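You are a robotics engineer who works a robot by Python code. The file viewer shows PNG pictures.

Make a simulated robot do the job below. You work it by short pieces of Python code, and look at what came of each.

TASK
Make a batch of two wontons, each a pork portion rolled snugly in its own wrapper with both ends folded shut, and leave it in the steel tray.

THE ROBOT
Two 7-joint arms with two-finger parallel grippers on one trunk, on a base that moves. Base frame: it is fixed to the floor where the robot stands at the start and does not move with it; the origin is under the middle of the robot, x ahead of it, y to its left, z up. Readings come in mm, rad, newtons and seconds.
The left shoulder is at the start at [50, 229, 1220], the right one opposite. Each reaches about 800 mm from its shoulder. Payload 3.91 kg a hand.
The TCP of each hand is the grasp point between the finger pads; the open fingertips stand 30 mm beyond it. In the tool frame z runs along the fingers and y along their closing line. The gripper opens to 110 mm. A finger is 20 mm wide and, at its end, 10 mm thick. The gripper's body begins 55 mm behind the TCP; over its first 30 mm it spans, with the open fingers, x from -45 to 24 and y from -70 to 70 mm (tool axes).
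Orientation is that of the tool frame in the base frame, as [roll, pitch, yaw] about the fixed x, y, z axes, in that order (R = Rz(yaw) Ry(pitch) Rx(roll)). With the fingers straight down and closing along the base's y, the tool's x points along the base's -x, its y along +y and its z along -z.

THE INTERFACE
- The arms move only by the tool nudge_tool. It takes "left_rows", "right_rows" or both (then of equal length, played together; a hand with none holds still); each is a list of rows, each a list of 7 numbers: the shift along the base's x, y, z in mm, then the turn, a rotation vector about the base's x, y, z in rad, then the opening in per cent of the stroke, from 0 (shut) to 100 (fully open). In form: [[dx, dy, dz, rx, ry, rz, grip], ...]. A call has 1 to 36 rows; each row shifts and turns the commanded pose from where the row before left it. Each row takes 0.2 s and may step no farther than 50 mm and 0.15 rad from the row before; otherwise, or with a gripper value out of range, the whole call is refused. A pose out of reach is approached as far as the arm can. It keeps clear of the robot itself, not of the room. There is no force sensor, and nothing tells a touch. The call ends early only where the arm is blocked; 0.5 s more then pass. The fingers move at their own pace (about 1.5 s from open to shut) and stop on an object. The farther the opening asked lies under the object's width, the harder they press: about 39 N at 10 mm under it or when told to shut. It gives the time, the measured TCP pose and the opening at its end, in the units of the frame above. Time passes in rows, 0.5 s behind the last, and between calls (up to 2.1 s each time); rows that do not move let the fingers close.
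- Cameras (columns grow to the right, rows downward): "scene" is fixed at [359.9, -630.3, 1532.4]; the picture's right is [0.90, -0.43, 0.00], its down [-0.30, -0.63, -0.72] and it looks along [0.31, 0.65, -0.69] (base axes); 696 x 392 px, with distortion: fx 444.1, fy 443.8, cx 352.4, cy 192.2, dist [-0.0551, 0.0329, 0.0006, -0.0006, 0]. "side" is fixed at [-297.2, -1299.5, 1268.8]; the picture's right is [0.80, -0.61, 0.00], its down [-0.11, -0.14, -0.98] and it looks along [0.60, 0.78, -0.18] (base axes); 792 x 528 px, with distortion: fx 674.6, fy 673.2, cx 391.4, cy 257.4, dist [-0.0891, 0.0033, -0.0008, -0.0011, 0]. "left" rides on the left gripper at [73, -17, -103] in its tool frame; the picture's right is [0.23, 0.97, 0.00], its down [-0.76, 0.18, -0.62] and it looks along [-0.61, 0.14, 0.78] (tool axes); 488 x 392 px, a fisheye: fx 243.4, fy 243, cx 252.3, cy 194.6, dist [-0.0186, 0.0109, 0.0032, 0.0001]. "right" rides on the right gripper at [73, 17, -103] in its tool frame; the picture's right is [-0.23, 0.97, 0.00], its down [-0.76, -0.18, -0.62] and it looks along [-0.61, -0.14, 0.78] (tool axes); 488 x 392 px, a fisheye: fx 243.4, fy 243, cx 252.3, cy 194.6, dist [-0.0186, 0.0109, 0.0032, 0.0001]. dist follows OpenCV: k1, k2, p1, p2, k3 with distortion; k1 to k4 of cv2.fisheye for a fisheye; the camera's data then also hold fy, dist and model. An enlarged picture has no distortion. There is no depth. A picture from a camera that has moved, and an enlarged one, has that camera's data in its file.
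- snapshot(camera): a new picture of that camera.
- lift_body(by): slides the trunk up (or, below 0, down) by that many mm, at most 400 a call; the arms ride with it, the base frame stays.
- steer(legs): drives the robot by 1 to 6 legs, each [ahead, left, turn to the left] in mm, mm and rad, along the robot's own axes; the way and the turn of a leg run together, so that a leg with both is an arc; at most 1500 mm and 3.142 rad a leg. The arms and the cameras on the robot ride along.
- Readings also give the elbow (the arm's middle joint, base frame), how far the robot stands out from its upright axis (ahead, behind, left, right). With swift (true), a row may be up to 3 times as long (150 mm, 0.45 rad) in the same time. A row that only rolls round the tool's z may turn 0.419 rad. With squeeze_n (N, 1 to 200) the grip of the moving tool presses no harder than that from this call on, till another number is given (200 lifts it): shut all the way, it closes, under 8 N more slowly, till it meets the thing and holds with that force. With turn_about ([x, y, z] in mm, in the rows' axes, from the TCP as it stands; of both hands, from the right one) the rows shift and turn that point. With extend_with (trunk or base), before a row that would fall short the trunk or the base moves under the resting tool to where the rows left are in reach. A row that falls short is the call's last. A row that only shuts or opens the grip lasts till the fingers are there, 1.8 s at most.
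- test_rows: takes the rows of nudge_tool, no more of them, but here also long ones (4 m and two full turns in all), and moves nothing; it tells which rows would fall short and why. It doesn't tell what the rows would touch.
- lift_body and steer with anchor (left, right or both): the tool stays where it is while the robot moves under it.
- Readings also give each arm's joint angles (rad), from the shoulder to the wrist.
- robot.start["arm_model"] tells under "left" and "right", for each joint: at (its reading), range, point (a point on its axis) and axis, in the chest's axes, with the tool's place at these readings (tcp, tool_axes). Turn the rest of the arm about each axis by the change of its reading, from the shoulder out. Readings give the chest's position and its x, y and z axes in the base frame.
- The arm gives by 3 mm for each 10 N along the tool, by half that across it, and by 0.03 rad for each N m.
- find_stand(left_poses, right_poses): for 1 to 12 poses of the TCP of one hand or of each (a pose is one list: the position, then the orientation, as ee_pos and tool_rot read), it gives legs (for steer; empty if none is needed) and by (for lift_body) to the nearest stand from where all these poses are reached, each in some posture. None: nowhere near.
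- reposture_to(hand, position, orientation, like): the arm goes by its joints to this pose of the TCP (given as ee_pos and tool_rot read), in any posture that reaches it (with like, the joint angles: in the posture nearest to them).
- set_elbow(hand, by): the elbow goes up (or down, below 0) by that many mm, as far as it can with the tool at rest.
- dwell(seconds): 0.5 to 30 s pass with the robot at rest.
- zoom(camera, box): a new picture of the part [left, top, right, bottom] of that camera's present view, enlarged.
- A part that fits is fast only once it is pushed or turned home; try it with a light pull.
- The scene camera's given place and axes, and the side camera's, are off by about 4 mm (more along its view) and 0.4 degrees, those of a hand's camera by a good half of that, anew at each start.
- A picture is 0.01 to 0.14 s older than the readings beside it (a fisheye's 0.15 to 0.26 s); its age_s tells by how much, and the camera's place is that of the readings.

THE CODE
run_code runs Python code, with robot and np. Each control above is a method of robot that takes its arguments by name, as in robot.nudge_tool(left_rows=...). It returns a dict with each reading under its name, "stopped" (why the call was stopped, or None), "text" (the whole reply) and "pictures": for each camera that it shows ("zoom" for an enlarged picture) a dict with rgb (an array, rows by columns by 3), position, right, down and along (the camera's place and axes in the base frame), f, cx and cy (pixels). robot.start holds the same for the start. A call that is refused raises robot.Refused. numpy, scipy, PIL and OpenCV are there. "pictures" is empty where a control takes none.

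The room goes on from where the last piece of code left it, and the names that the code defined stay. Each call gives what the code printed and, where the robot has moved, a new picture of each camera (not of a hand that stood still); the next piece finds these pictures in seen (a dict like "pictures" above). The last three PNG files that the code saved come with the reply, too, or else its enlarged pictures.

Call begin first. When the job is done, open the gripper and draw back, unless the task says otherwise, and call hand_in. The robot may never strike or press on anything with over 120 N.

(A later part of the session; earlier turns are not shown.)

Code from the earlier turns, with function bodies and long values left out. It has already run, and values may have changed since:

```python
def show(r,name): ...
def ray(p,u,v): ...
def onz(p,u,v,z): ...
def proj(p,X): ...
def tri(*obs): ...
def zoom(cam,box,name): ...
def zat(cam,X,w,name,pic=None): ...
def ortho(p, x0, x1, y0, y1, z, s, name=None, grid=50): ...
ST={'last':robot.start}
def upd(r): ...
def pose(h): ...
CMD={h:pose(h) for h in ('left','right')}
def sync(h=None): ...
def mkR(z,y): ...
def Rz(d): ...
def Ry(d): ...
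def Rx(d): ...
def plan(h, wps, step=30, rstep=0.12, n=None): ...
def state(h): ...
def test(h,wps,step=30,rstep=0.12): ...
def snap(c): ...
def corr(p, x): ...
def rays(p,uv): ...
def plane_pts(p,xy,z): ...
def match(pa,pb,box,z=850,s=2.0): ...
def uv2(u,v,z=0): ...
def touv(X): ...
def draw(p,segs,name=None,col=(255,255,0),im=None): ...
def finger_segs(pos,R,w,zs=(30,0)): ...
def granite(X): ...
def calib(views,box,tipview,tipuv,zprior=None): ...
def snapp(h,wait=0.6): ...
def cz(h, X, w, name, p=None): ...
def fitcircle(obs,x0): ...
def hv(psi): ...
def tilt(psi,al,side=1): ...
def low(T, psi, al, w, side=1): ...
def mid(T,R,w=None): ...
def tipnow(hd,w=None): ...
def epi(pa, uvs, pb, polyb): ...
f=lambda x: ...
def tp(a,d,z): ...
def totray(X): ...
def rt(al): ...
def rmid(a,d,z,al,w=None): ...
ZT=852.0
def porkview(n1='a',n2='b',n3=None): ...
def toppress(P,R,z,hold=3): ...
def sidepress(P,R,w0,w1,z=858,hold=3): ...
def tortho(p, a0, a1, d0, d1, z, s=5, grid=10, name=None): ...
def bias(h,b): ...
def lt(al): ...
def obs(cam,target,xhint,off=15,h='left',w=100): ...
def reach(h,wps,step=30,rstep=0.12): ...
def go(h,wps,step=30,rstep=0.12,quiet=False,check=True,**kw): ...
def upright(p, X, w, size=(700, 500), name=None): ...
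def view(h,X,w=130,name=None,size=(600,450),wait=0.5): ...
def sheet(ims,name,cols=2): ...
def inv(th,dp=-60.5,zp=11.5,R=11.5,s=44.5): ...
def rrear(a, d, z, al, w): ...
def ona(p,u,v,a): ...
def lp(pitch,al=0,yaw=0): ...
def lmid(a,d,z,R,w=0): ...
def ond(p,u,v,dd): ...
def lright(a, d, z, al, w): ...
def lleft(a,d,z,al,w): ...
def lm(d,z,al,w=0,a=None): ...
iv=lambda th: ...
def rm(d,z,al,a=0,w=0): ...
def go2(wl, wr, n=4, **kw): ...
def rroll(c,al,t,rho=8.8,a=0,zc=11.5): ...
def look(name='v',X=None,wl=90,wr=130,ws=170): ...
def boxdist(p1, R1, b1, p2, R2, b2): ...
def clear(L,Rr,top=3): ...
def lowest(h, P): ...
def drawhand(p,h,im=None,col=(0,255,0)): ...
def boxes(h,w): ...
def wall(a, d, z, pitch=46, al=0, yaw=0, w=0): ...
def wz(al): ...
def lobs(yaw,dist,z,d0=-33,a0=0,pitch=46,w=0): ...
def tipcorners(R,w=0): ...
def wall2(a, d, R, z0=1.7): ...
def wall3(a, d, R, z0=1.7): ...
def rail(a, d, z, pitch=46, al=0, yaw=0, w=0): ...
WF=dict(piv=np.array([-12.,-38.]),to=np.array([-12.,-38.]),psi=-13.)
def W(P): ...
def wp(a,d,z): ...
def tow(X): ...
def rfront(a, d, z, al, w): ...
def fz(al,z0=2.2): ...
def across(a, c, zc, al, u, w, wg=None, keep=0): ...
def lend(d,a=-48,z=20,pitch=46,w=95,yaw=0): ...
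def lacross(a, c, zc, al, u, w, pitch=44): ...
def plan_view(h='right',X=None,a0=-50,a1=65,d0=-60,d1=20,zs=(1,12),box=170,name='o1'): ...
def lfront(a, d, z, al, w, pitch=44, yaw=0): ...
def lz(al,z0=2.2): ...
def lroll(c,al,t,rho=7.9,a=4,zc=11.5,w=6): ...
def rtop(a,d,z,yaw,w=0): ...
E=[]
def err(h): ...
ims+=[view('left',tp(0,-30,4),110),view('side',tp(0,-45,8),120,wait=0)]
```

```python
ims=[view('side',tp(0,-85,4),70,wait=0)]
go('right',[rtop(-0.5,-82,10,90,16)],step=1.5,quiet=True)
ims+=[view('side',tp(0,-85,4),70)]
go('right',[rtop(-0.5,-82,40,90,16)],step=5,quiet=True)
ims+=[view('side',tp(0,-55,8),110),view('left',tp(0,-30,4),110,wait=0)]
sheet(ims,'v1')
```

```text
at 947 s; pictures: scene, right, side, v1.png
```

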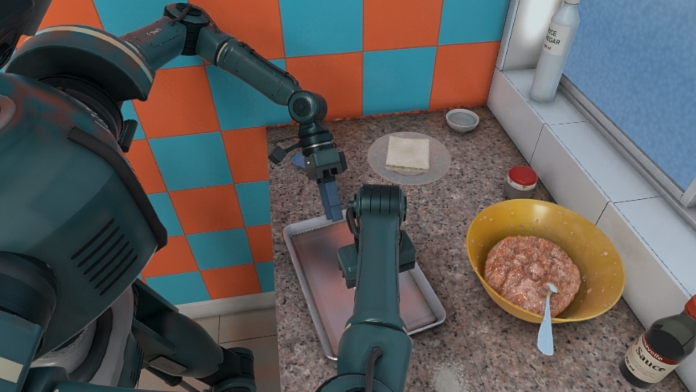

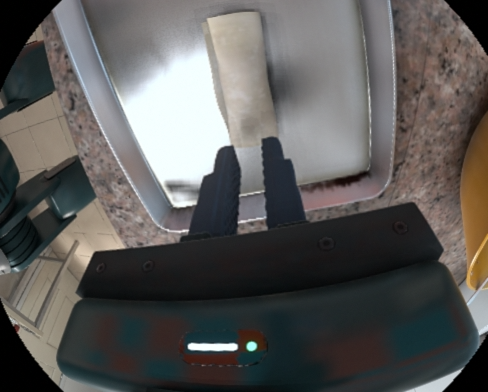

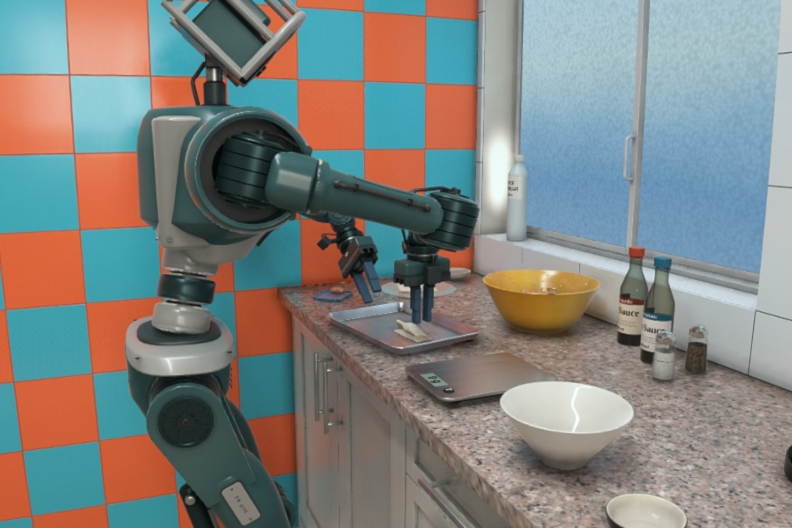

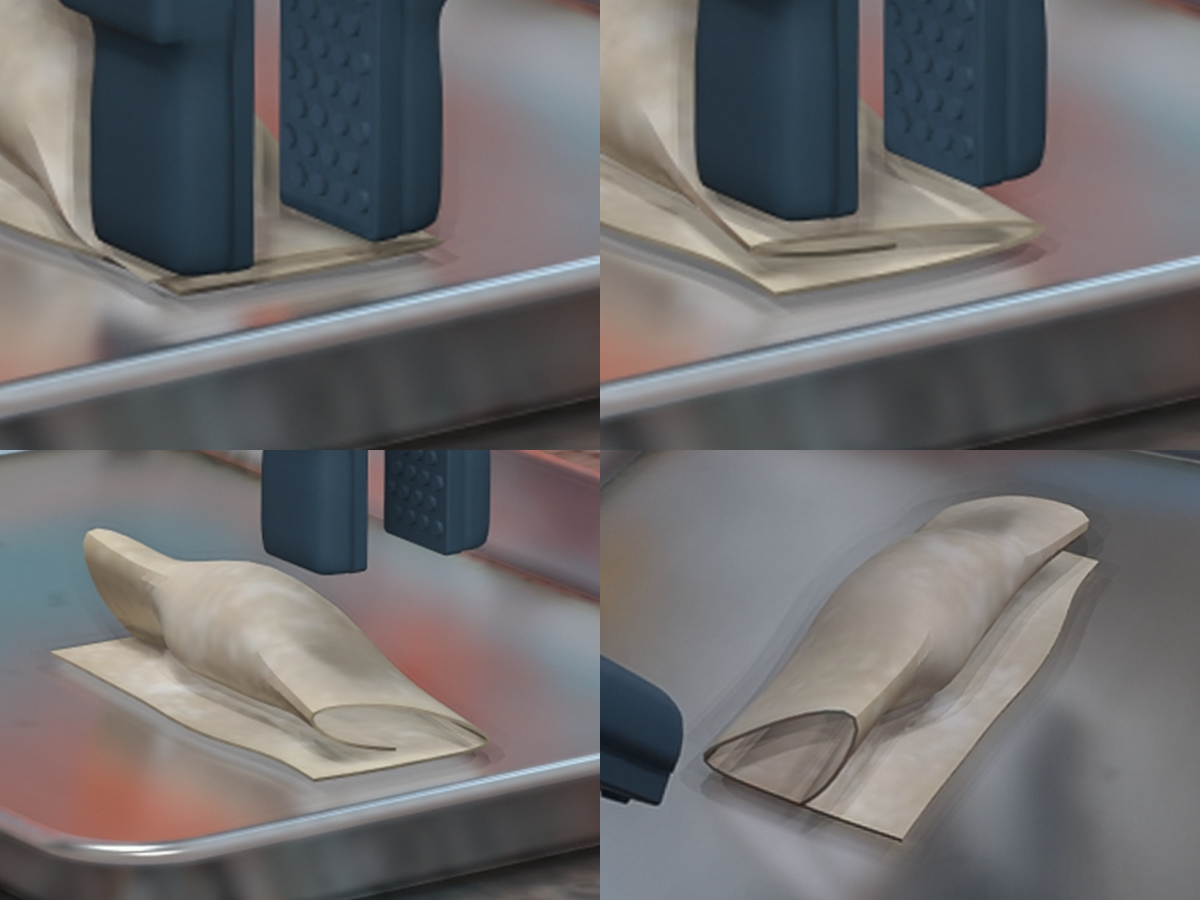

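```python
go('right',[rtop(10,-60,50,45,60),rtop(-25,-28,45,0,100)],step=15,quiet=True)
z=plan_view(a0=-35,a1=35,d0=-105,d1=15,zs=(4,12))
print(err('right'))
```

```text
cam [ 45. -49. 176.]
[-0.98  -0.348 -0.7  ]
at 950 s; pictures: scene, right, side, o1.png
```

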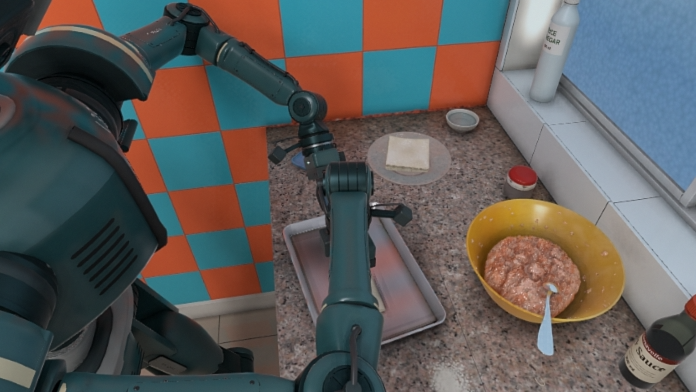

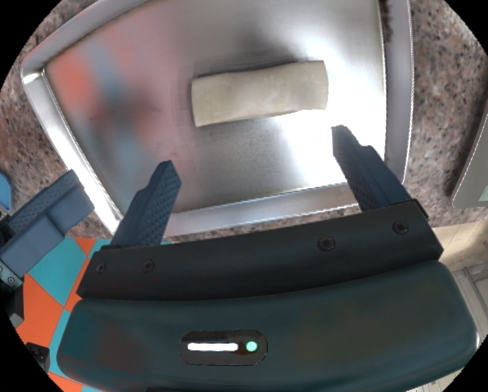

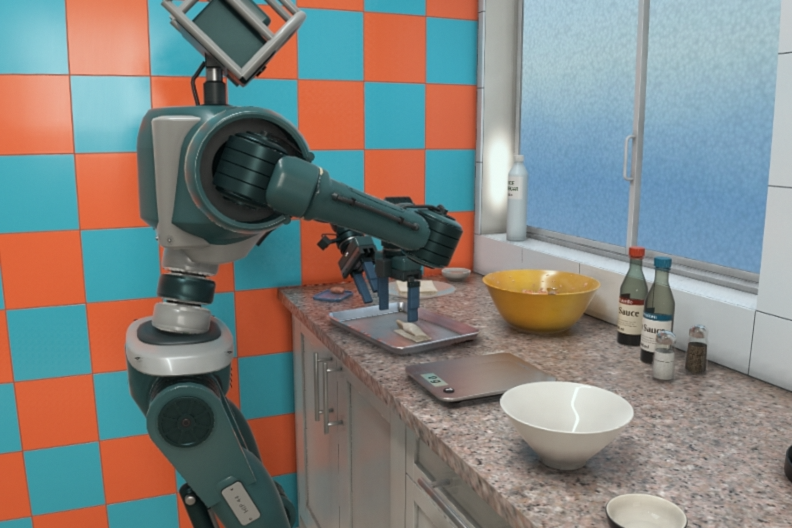

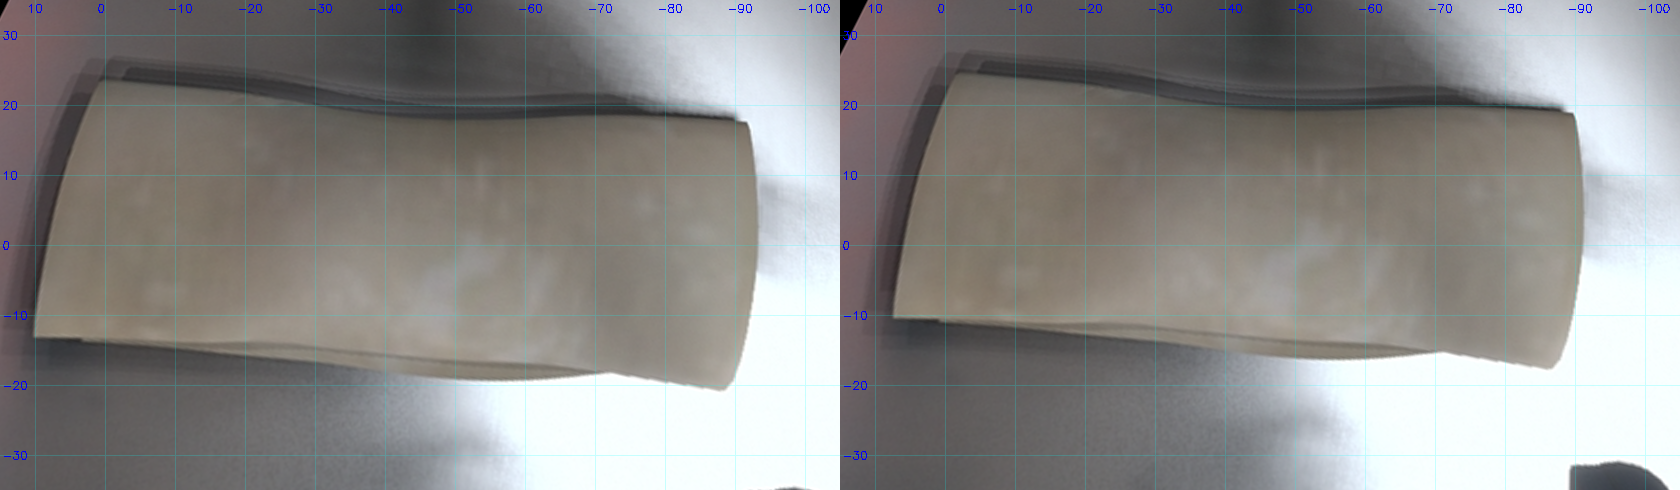

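```python
WF.update(piv=np.array([0.,0.]),to=np.array([2.,-44.]),psi=-3.8)
Lo=lmid(-62,-27,30,lp(46),105)
go('right',[W(rtop(5,0,45,0,64))],step=15,quiet=True)
print(clear(Lo,W(rtop(-7,0,3,0,64))),clear(Lo,W(rtop(-7,0,35,0,64))))
go('left',[lmid(-30,50,70,lp(30,15),60),lmid(-66,-10,60,lp(46),105),Lo],step=20,quiet=True)
def two(name=None,X=None,wl=120,ws=120):
    X=wp(0,0,10) if X is None else X
    return [view('left',X,wl),view('side',X,ws,wait=0)]
ims=two()
go('right',[W(rtop(-6,0,34,0,64))],step=8,quiet=True)
go('right',[W(rtop(-6,0,12,0,64))],step=2,quiet=True); ims+=two()
go('right',[W(rtop(-6,0,1.5,0,64))],step=1.2); ims+=two()
sheet(ims,'v1')
```

```text
[(36.3, 'tipB', 'fA'), (38.2, 'tipB', 'tipA'), (38.3, 'fB', 'box')] [(38.2, 'tipB', 'tipA'), (38.3, 'tipB', 'fA'), (40.6, 'box', 'box')]
right pos [ 569.3 -231.8  884.2] err [-1.304 -0.645  0.7  ] rerr [ 0.003 -0.006 -0.003] w 64.6 q [ 1.14  0.02 -1.5   1.36 -2.01  1.53  1.2 ] elb [405.0, -480.6, 1093.0]
at 961 s; pictures: scene, right, left, side, v1.png
```

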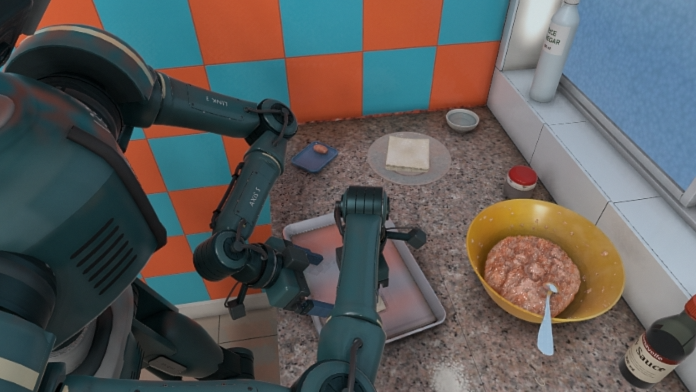

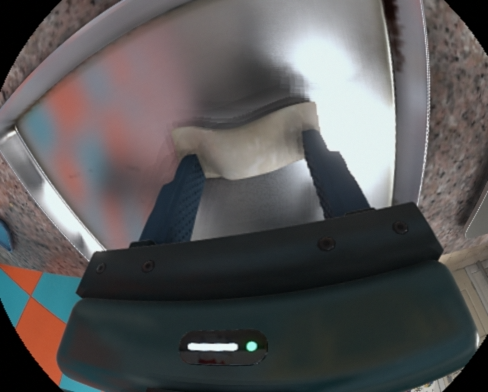

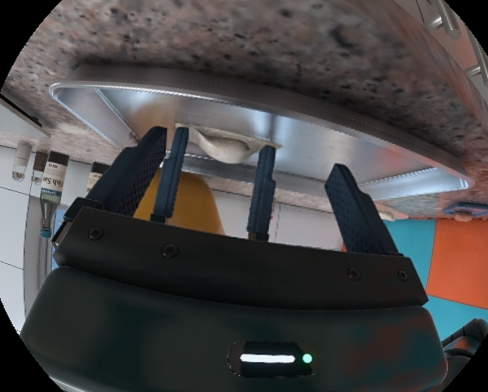

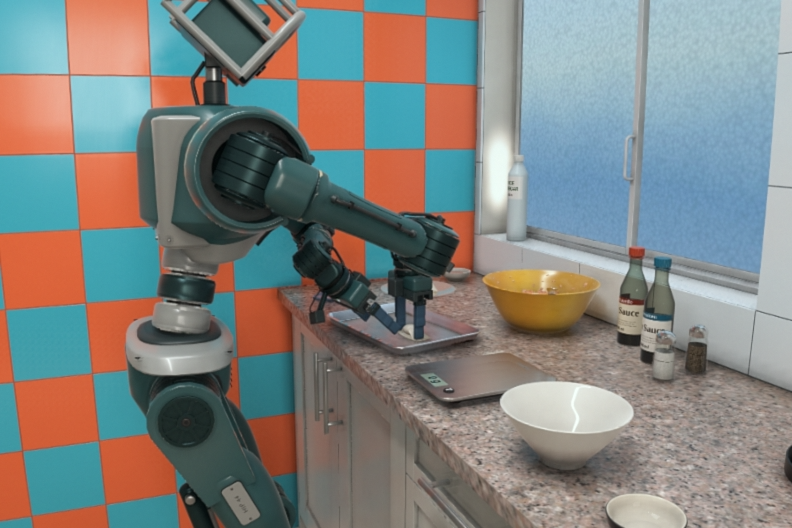

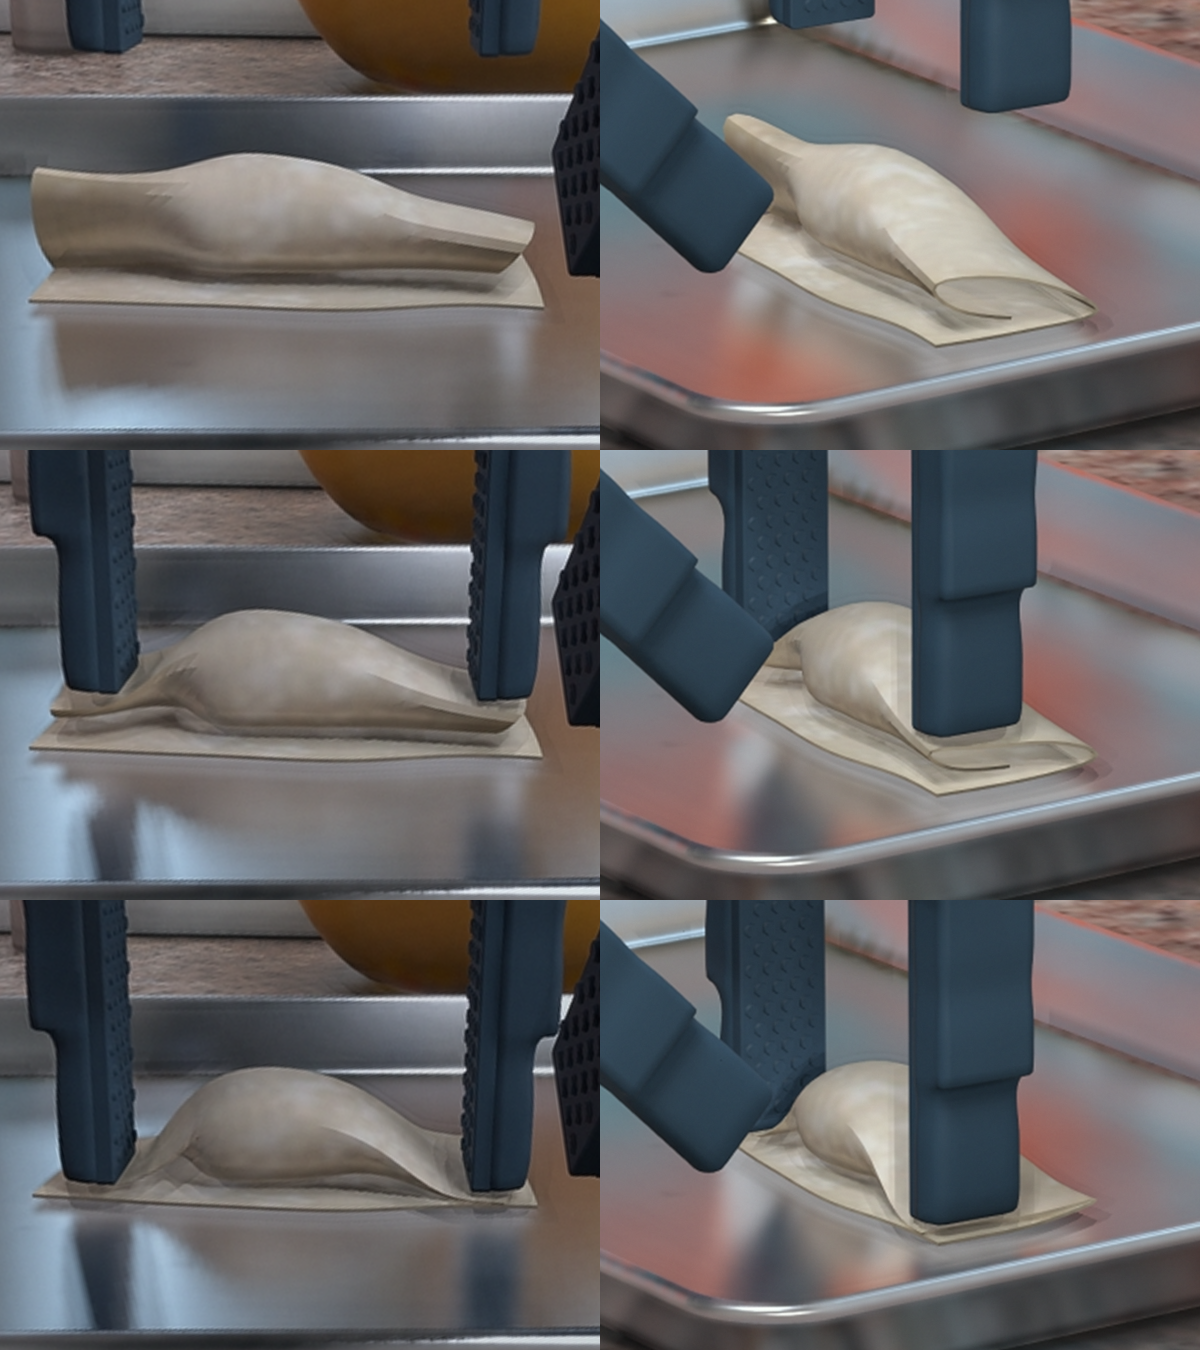

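```python
go('right',[W(rtop(-6,0,0.3,0,64))],step=1.2,quiet=True); upd(robot.dwell(seconds=1))
go('right',[W(rtop(-6,0,17,0,64))],step=3,quiet=True); ims=two()
go('right',[W(rtop(10,0,17,0,64))],step=5,quiet=True)
go('right',[W(rtop(10,0,0,0,64))],step=1.5); upd(robot.dwell(seconds=1)); ims+=two()
go('right',[W(rtop(10,0,30,0,64))],step=3,quiet=True); ims+=two()
sheet(ims,'v1')
```

```text
right pos [ 584.6 -235.3  885.3] err [-1.837 -1.835  3.3  ] rerr [ 0.003 -0.009 -0.003] w 64.0 q [ 1.15 -0.01 -1.49  1.28 -2.    1.52  1.14] elb [405.8, -477.6, 1096.7]
at 973 s; pictures: scene, right, side, v1.png
```

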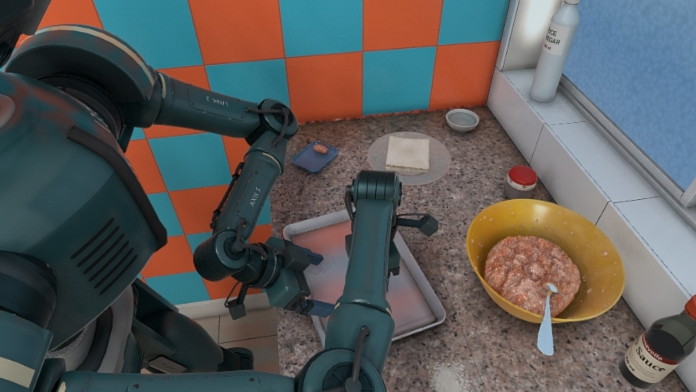

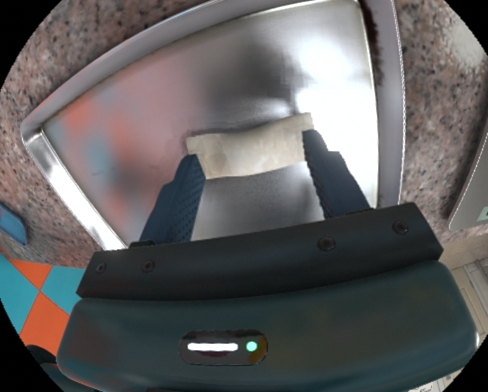

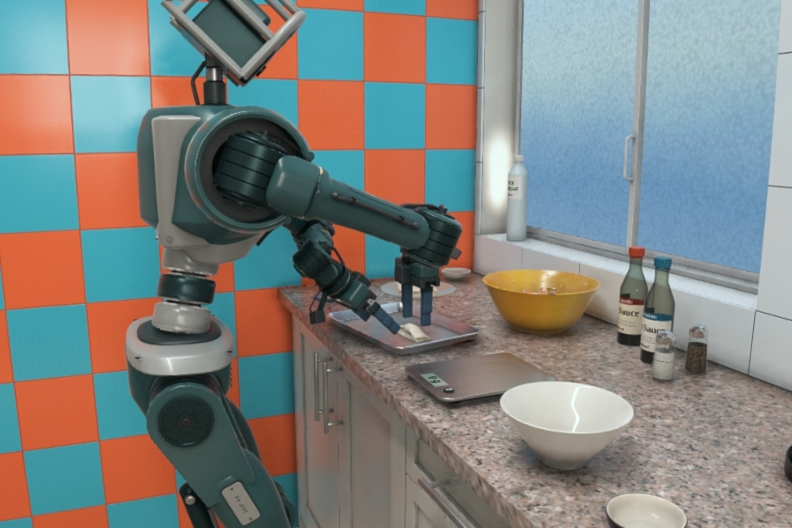

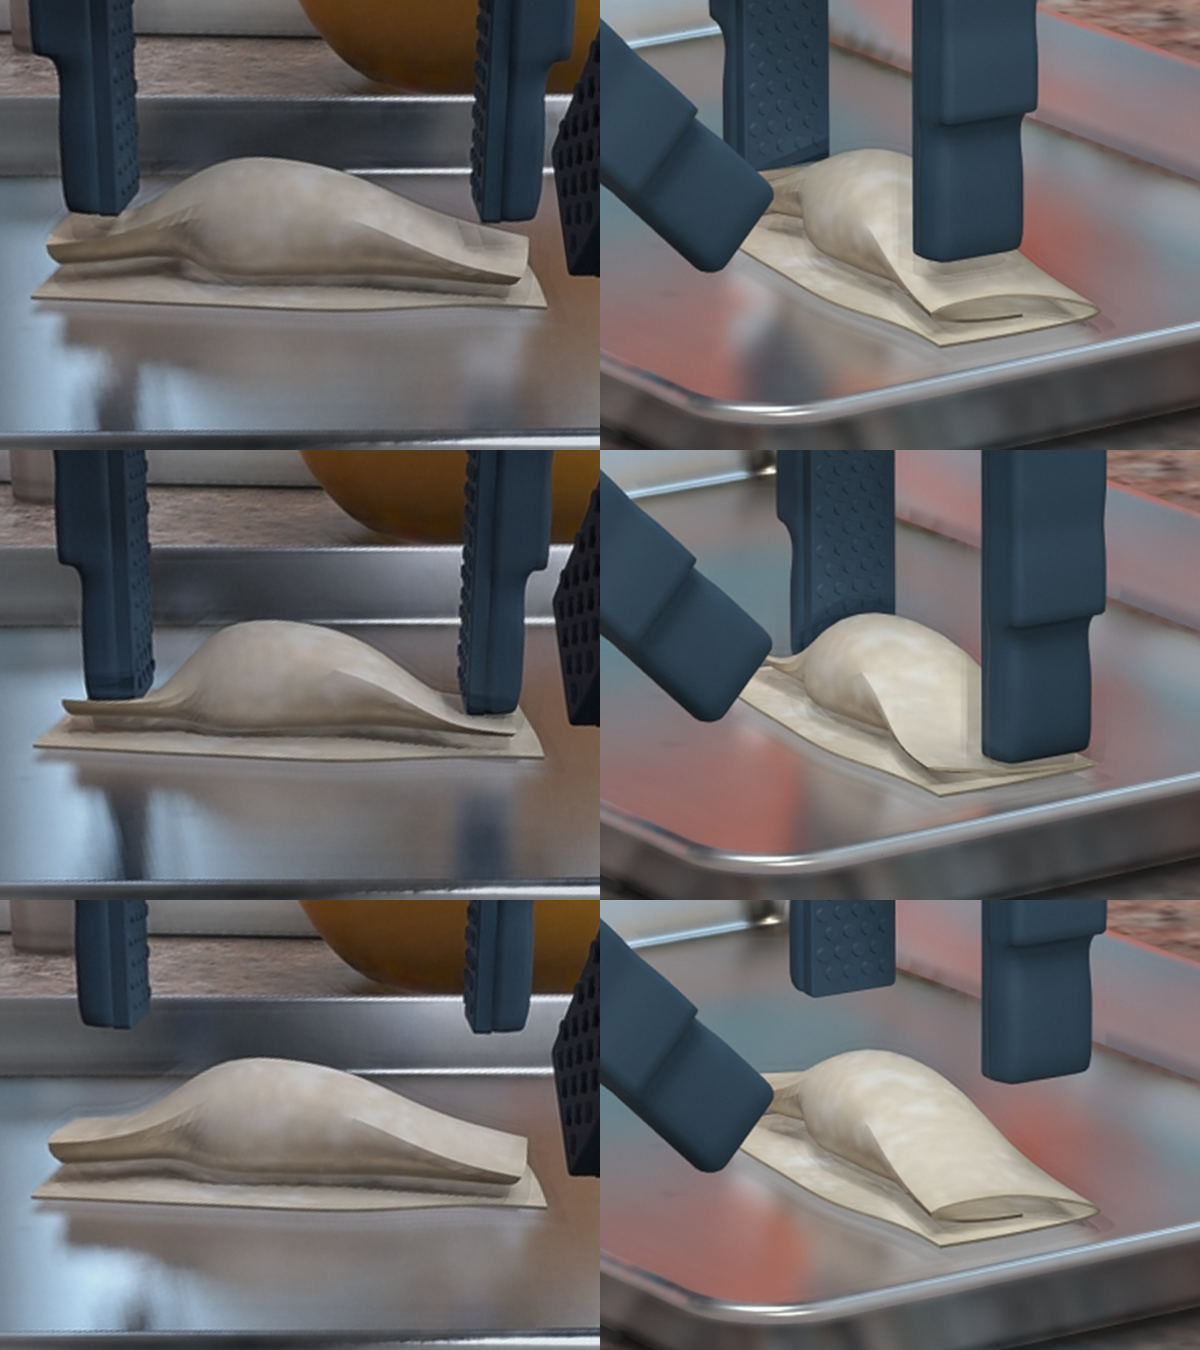

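```python
v=ims[4]
for u,w_ in [(32,297),(547,308)]: print(tow(onz(v,u,w_,ZT+1.2)).round(1))
s=ims[5]; print('side',tow(onz(s,940-600,346,ZT+1.2)).round(1),tow(onz(s,1098-600,312,ZT+3)).round(1))
for pit in (46,52,56):
  for al_,aR in [(-4,0),(-7,2),(-7,6)]:
    Lh=W(rail(al_,2,18.5,pit)); print(pit,al_,aR,clear(Lh,W(rtop(aR,0,1.5,0,98)),1),clear(Lh,W(rtop(aR,0,20,0,60)),1),[(n,x) for n,x in lowest('left',Lh) if n in('body','cam')])
print(reach('left',[W(rail(-30,2,36,54)),W(rail(-6,2,18.5,56))]))
```

```text
[-21.   48.8   1.2]
[-22.  -45.8   1.2]
side [-20.6 -49.3   1.2] [ 14.4 -51.1   3. ]
46 -4 0 [(-18.7, 'box', 'box')] [(-18.7, 'box', 'box')] [('body', [-77.1, -89.9, 66.4]), ('cam', [-153.1, -64.8, 48.1])]
46 -7 2 [(-13.7, 'box', 'box')] [(-13.7, 'box', 'box')] [('body', [-80.1, -89.7, 66.4]), ('cam', [-156.1, -64.6, 48.1])]
46 -7 6 [(-9.7, 'box', 'box')] [(-9.7, 'box', 'box')] [('body', [-80.1, -89.7, 66.4]), ('cam', [-156.1, -64.6, 48.1])]
52 -4 0 [(-8.4, 'box', 'box')] [(-8.4, 'box', 'box')] [('body', [-81.7, -89.6, 58.6]), ('cam', [-155.4, -64.6, 32.3])]
52 -7 2 [(-3.4, 'box', 'box')] [(-3.4, 'box', 'box')] [('body', [-84.7, -89.4, 58.6]), ('cam', [-158.4, -64.4, 32.3])]
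52 -7 6 [(0.6, 'box', 'box')] [(0.6, 'box', 'box')] [('body', [-84.7, -89.4, 58.6]), ('cam', [-158.4, -64.4, 32.3])]
56 -4 0 [(-1.7, 'box', 'box')] [(-1.7, 'box', 'box')] [('body', [-84.3, -89.4, 53.2]), ('cam', [-156.0, -64.6, 21.7])]
56 -7 2 [(3.3, 'box', 'box')] [(3.3, 'box', 'box')] [('body', [-87.3, -89.2, 53.2]), ('cam', [-159.0, -64.4, 21.7])]
56 -7 6 [(7.3, 'box', 'box')] [(7.3, 'box', 'box')] [('body', [-87.3, -89.2, 53.2]), ('cam', [-159.0, -64.4, 21.7])]
(True, 'every row is in reach')
at 973 s; pictures: scene, side
```

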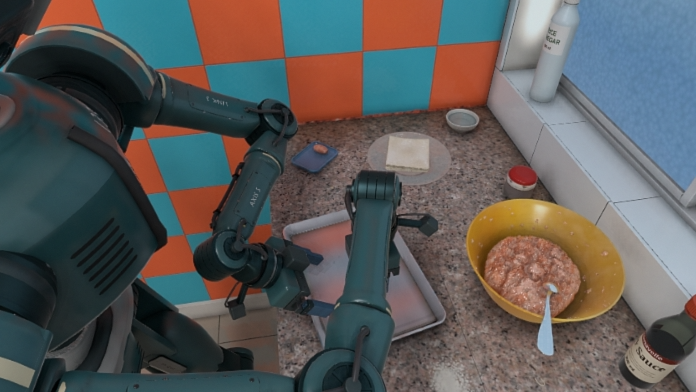

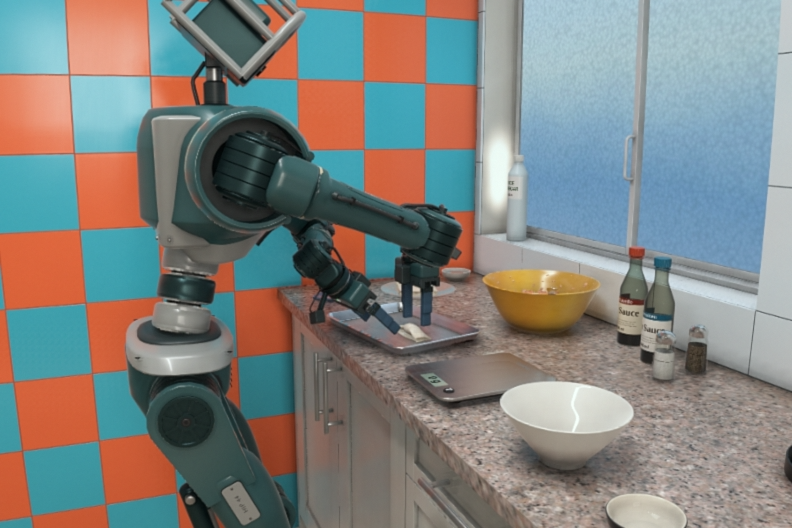

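```python
go('right',[W(rtop(1,1,30,0,106))],step=0.5,quiet=True)
go('right',[W(rtop(1,1,6,0,106))],step=6,quiet=True)
go('left',[lmid(-60,-38,50,lp(52),50),W(rail(-40,3,40,57,0,0,0))],step=4,quiet=True)
go('left',[W(rail(-6.5,3,27,57))],step=8,quiet=True)
go('left',[W(rail(-6.5,3,18,57))],step=1.5)
go('right',[W(rtop(1,1,-0.5,0,106))],step=2)
ims=two()
go('right',[W(rtop(1,1,-0.5,0,98))],quiet=True); go('right',[W(rtop(1,1,-0.5,0,93))],quiet=True); ims+=two()
go('right',[W(rtop(1,1,5,0,93))],step=1,quiet=True); go('right',[W(rtop(1,1,7,0,89))],step=1,quiet=True); ims+=two()
sheet(ims,'v1')
```

```text
left pos [ 550.6 -224.2  893.7] err [-0.166  1.029 -0.607] rerr [0.001 0.007 0.005] w 0.1 q [ 1.16  0.38 -2.01  2.08  0.04 -1.76  2.06] elb [537.5, 43.4, 1094.7]
right pos [ 576.3 -233.1  881.7] err [-1.376 -1.924  0.2  ] rerr [-0.003 -0.007 -0.003] w 105.4 q [ 1.13  0.   -1.48  1.32 -2.02  1.54  1.17] elb [402.4, -479.7, 1085.7]
at 991 s; pictures: scene, right, left, side, v1.png
```

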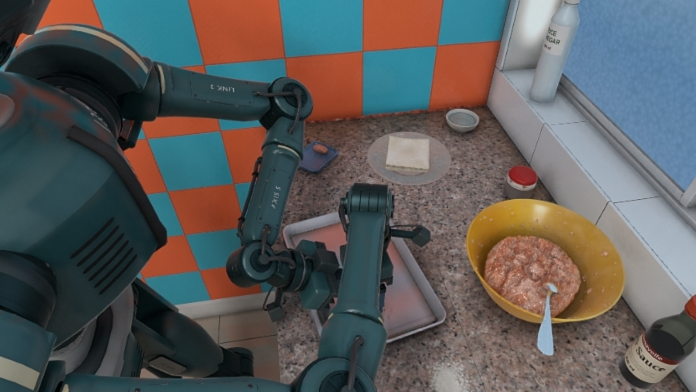

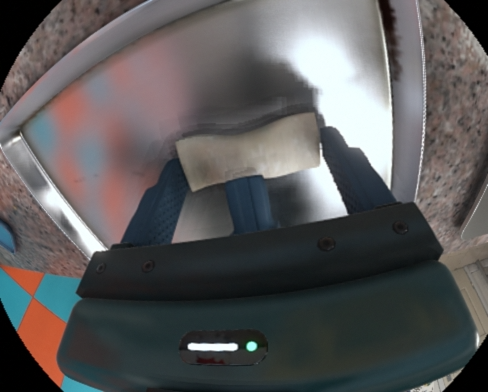

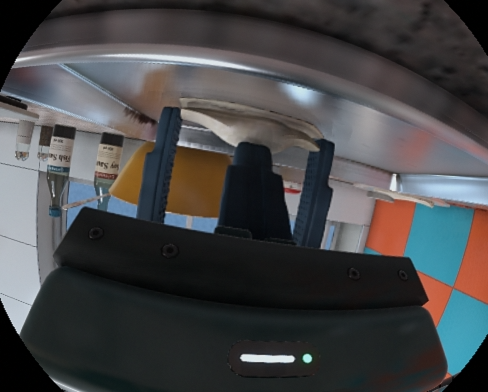

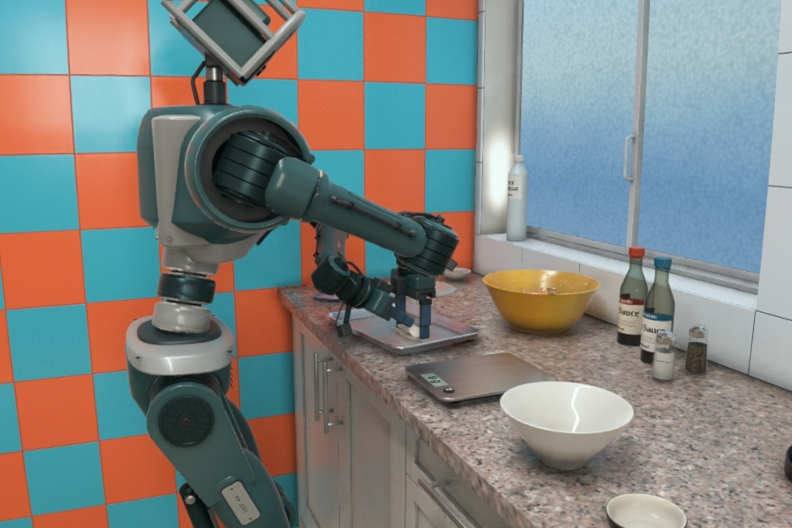

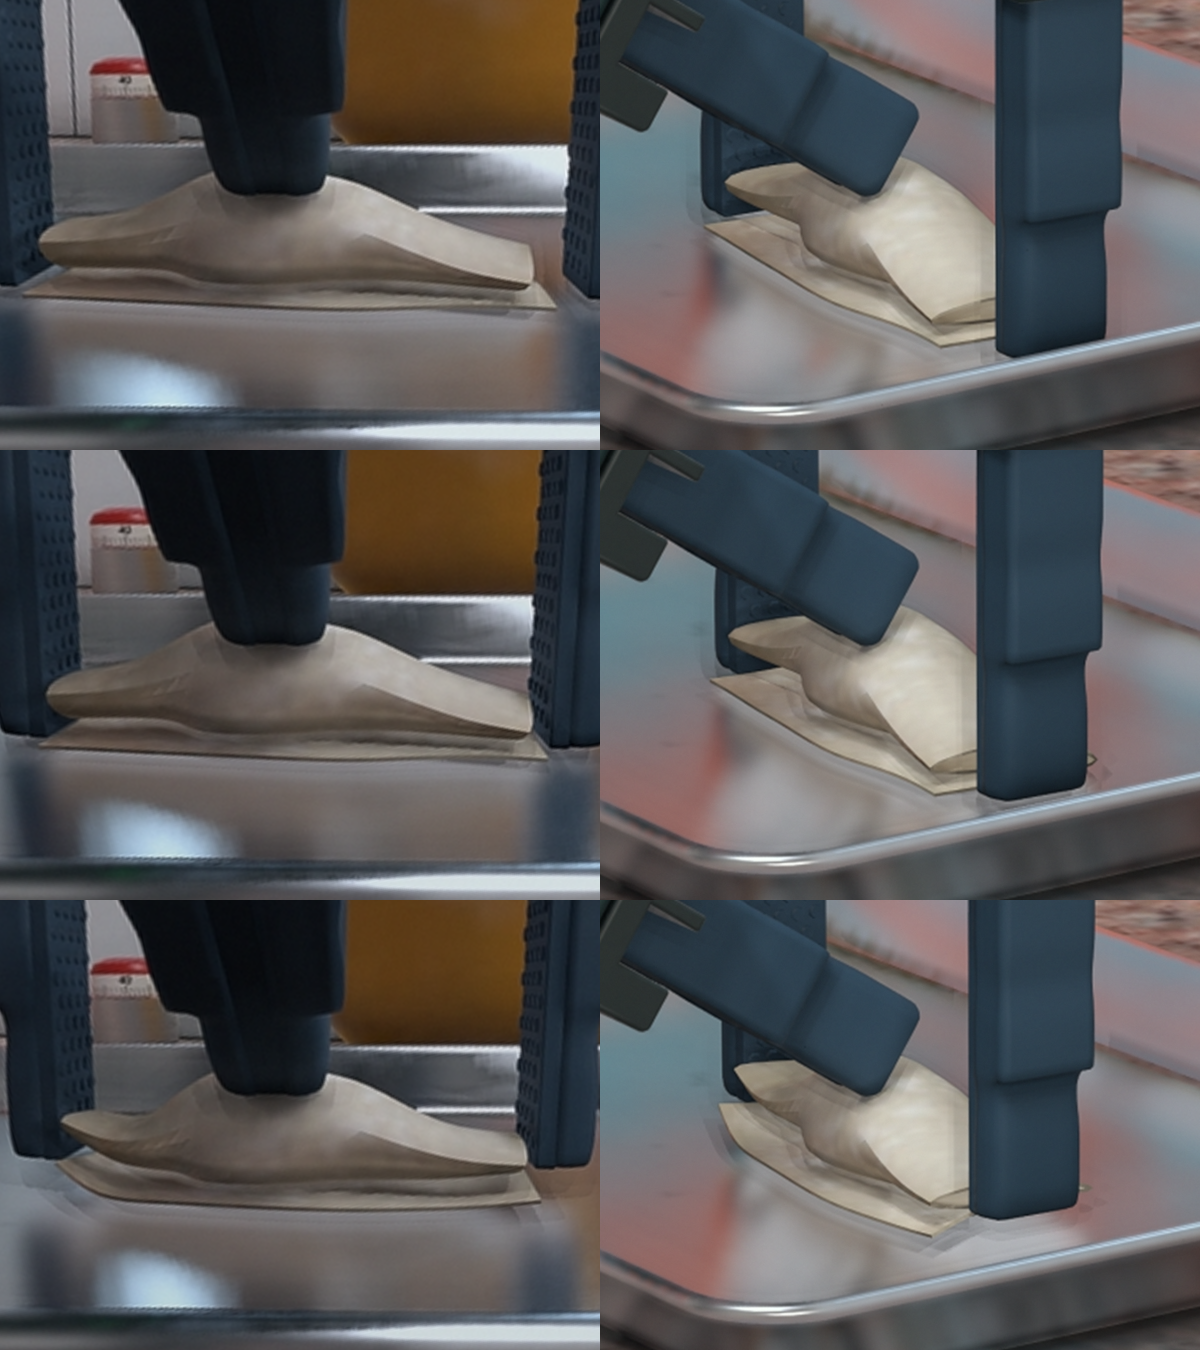

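```python
go('right',[W(rtop(1,2,7,0,85))],step=1,quiet=True); go('right',[W(rtop(1,2,9.5,0,85))],step=1,quiet=True); go('right',[W(rtop(1,2,10.5,0,80))],step=0.5,quiet=True); ims=two()
ims+=[view('right',wp(0,0,10),120,wait=0),view('scene',wp(0,0,10),120,wait=0)]
sheet(ims,'v1')
```

```text
at 994 s; pictures: scene, right, side, v1.png
```

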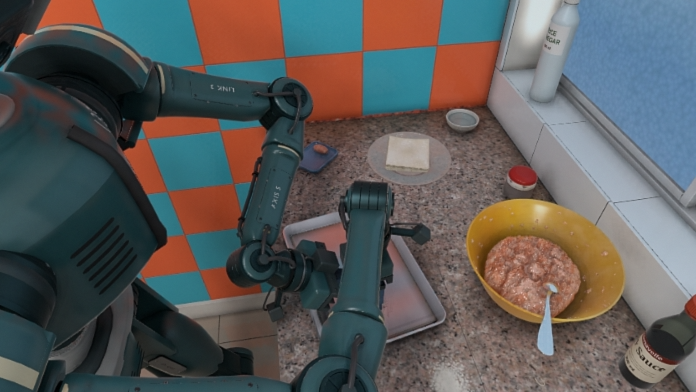

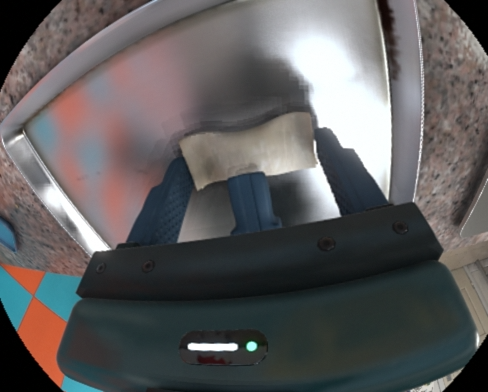

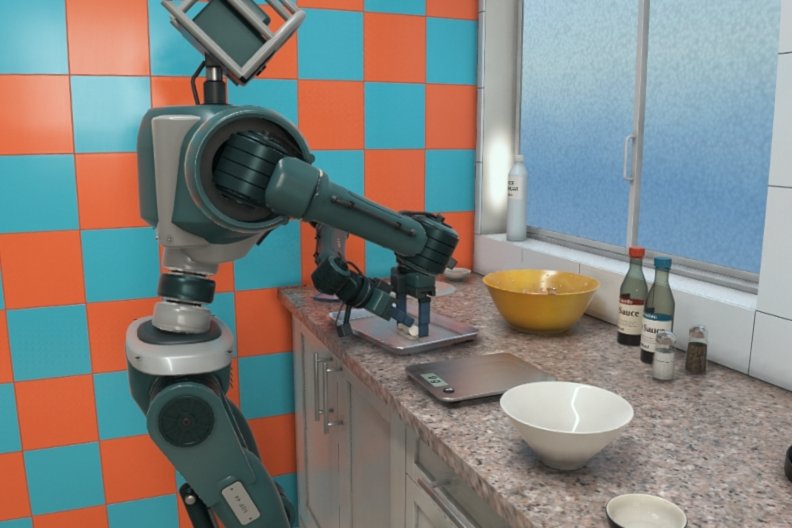

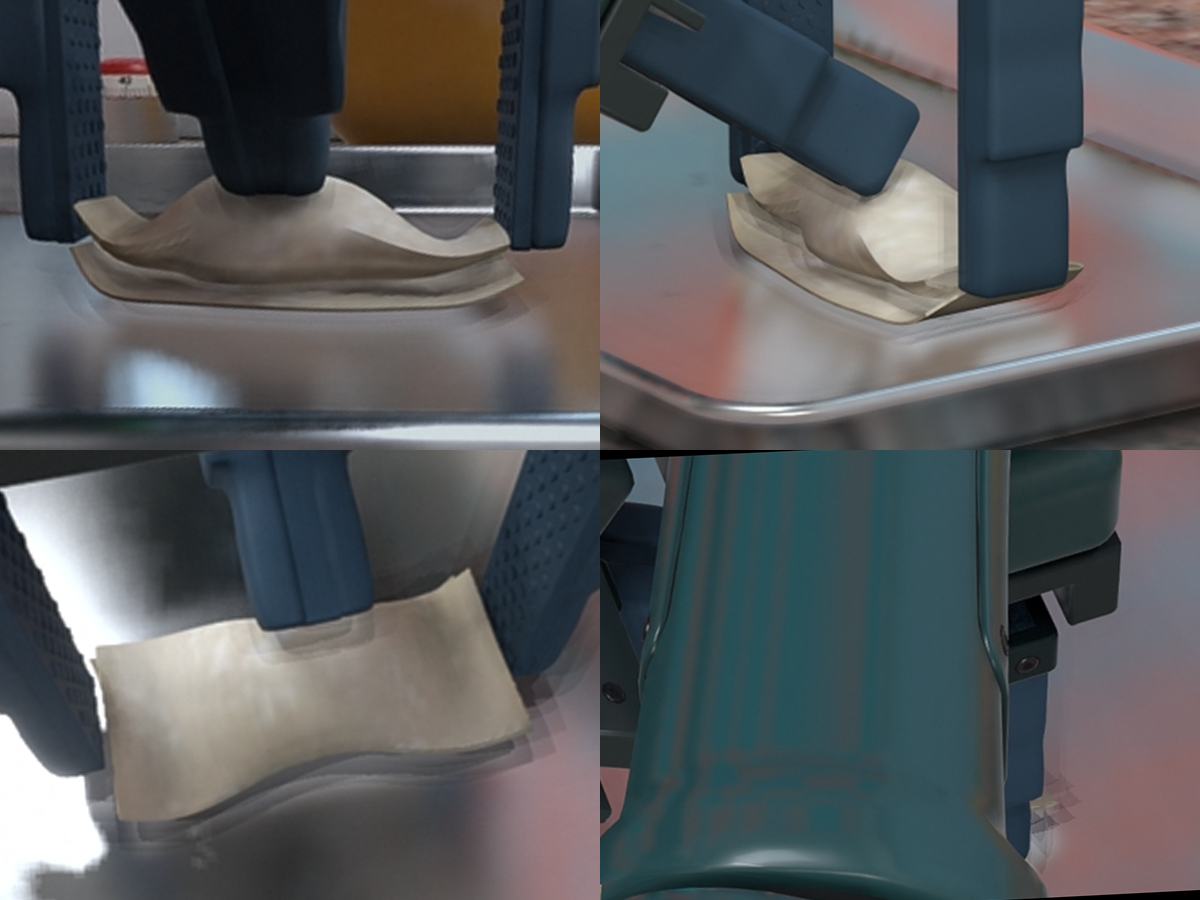

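```python
go('right',[W(rtop(1,2.5,10.5,0,75))],step=0.5,quiet=True); go('right',[W(rtop(1,2.5,10.5,0,70))],step=0.5,quiet=True); ims=two()
go('right',[W(rtop(1,2.5,10.5,0,65))],step=0.5,quiet=True); ims+=two()
ims+=[view('right',wp(0,0,10),120,wait=0)]
sheet(ims,'v1')
```

```text
at 997 s; pictures: scene, right, side, v1.png
```

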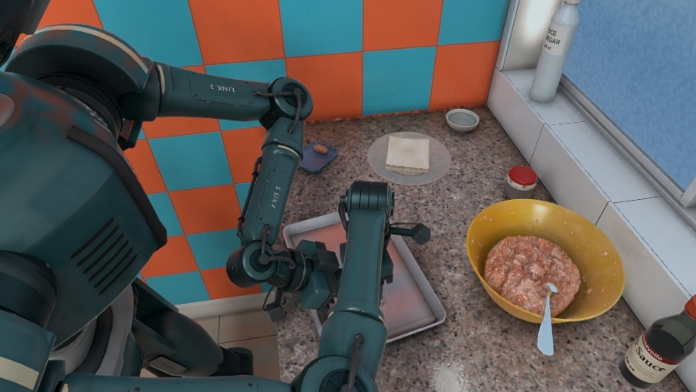

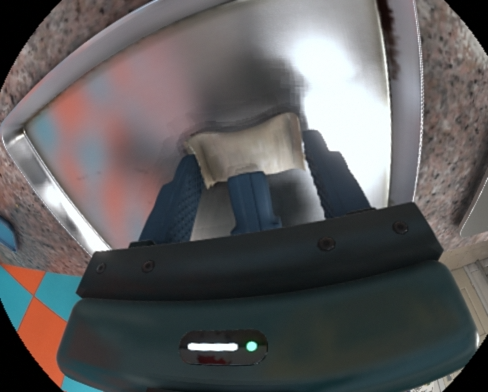

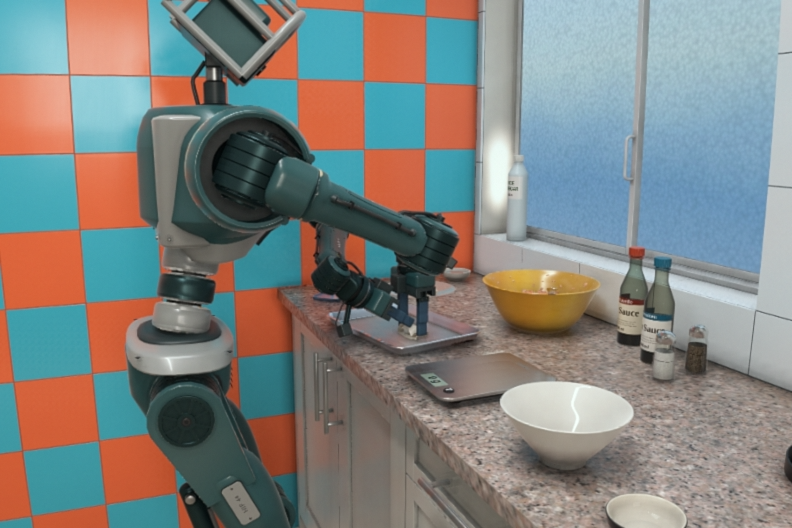

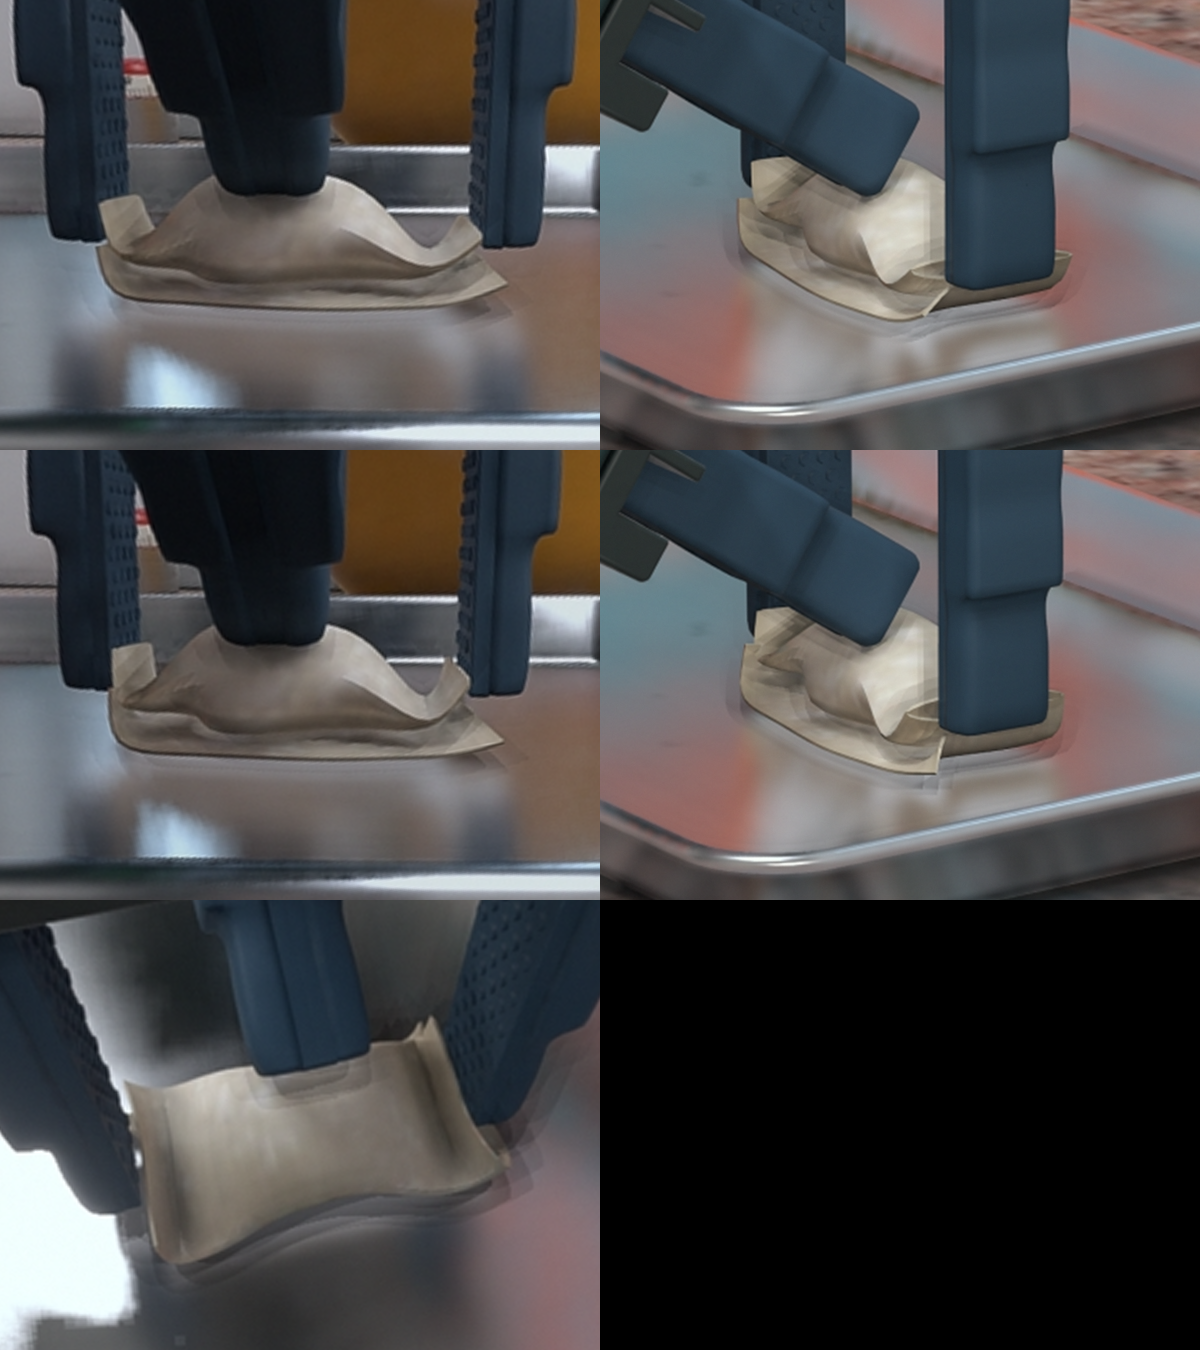

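```python
go('left',[W(rail(-10,3,26,57)),W(rail(-45,8,34,54))],step=4,quiet=True)
ims=two()
go('right',[W(rtop(1,2.5,10.8,0,59))],step=0.5,quiet=True); go('right',[W(rtop(1,2.5,11,0,54))],step=0.5,quiet=True); ims+=two()
go('right',[W(rtop(1,2,11.5,0,49))],step=0.5,quiet=True); ims+=two()
sheet(ims,'v1')
```

```text
at 1003 s; pictures: scene, right, left, side, v1.png
```

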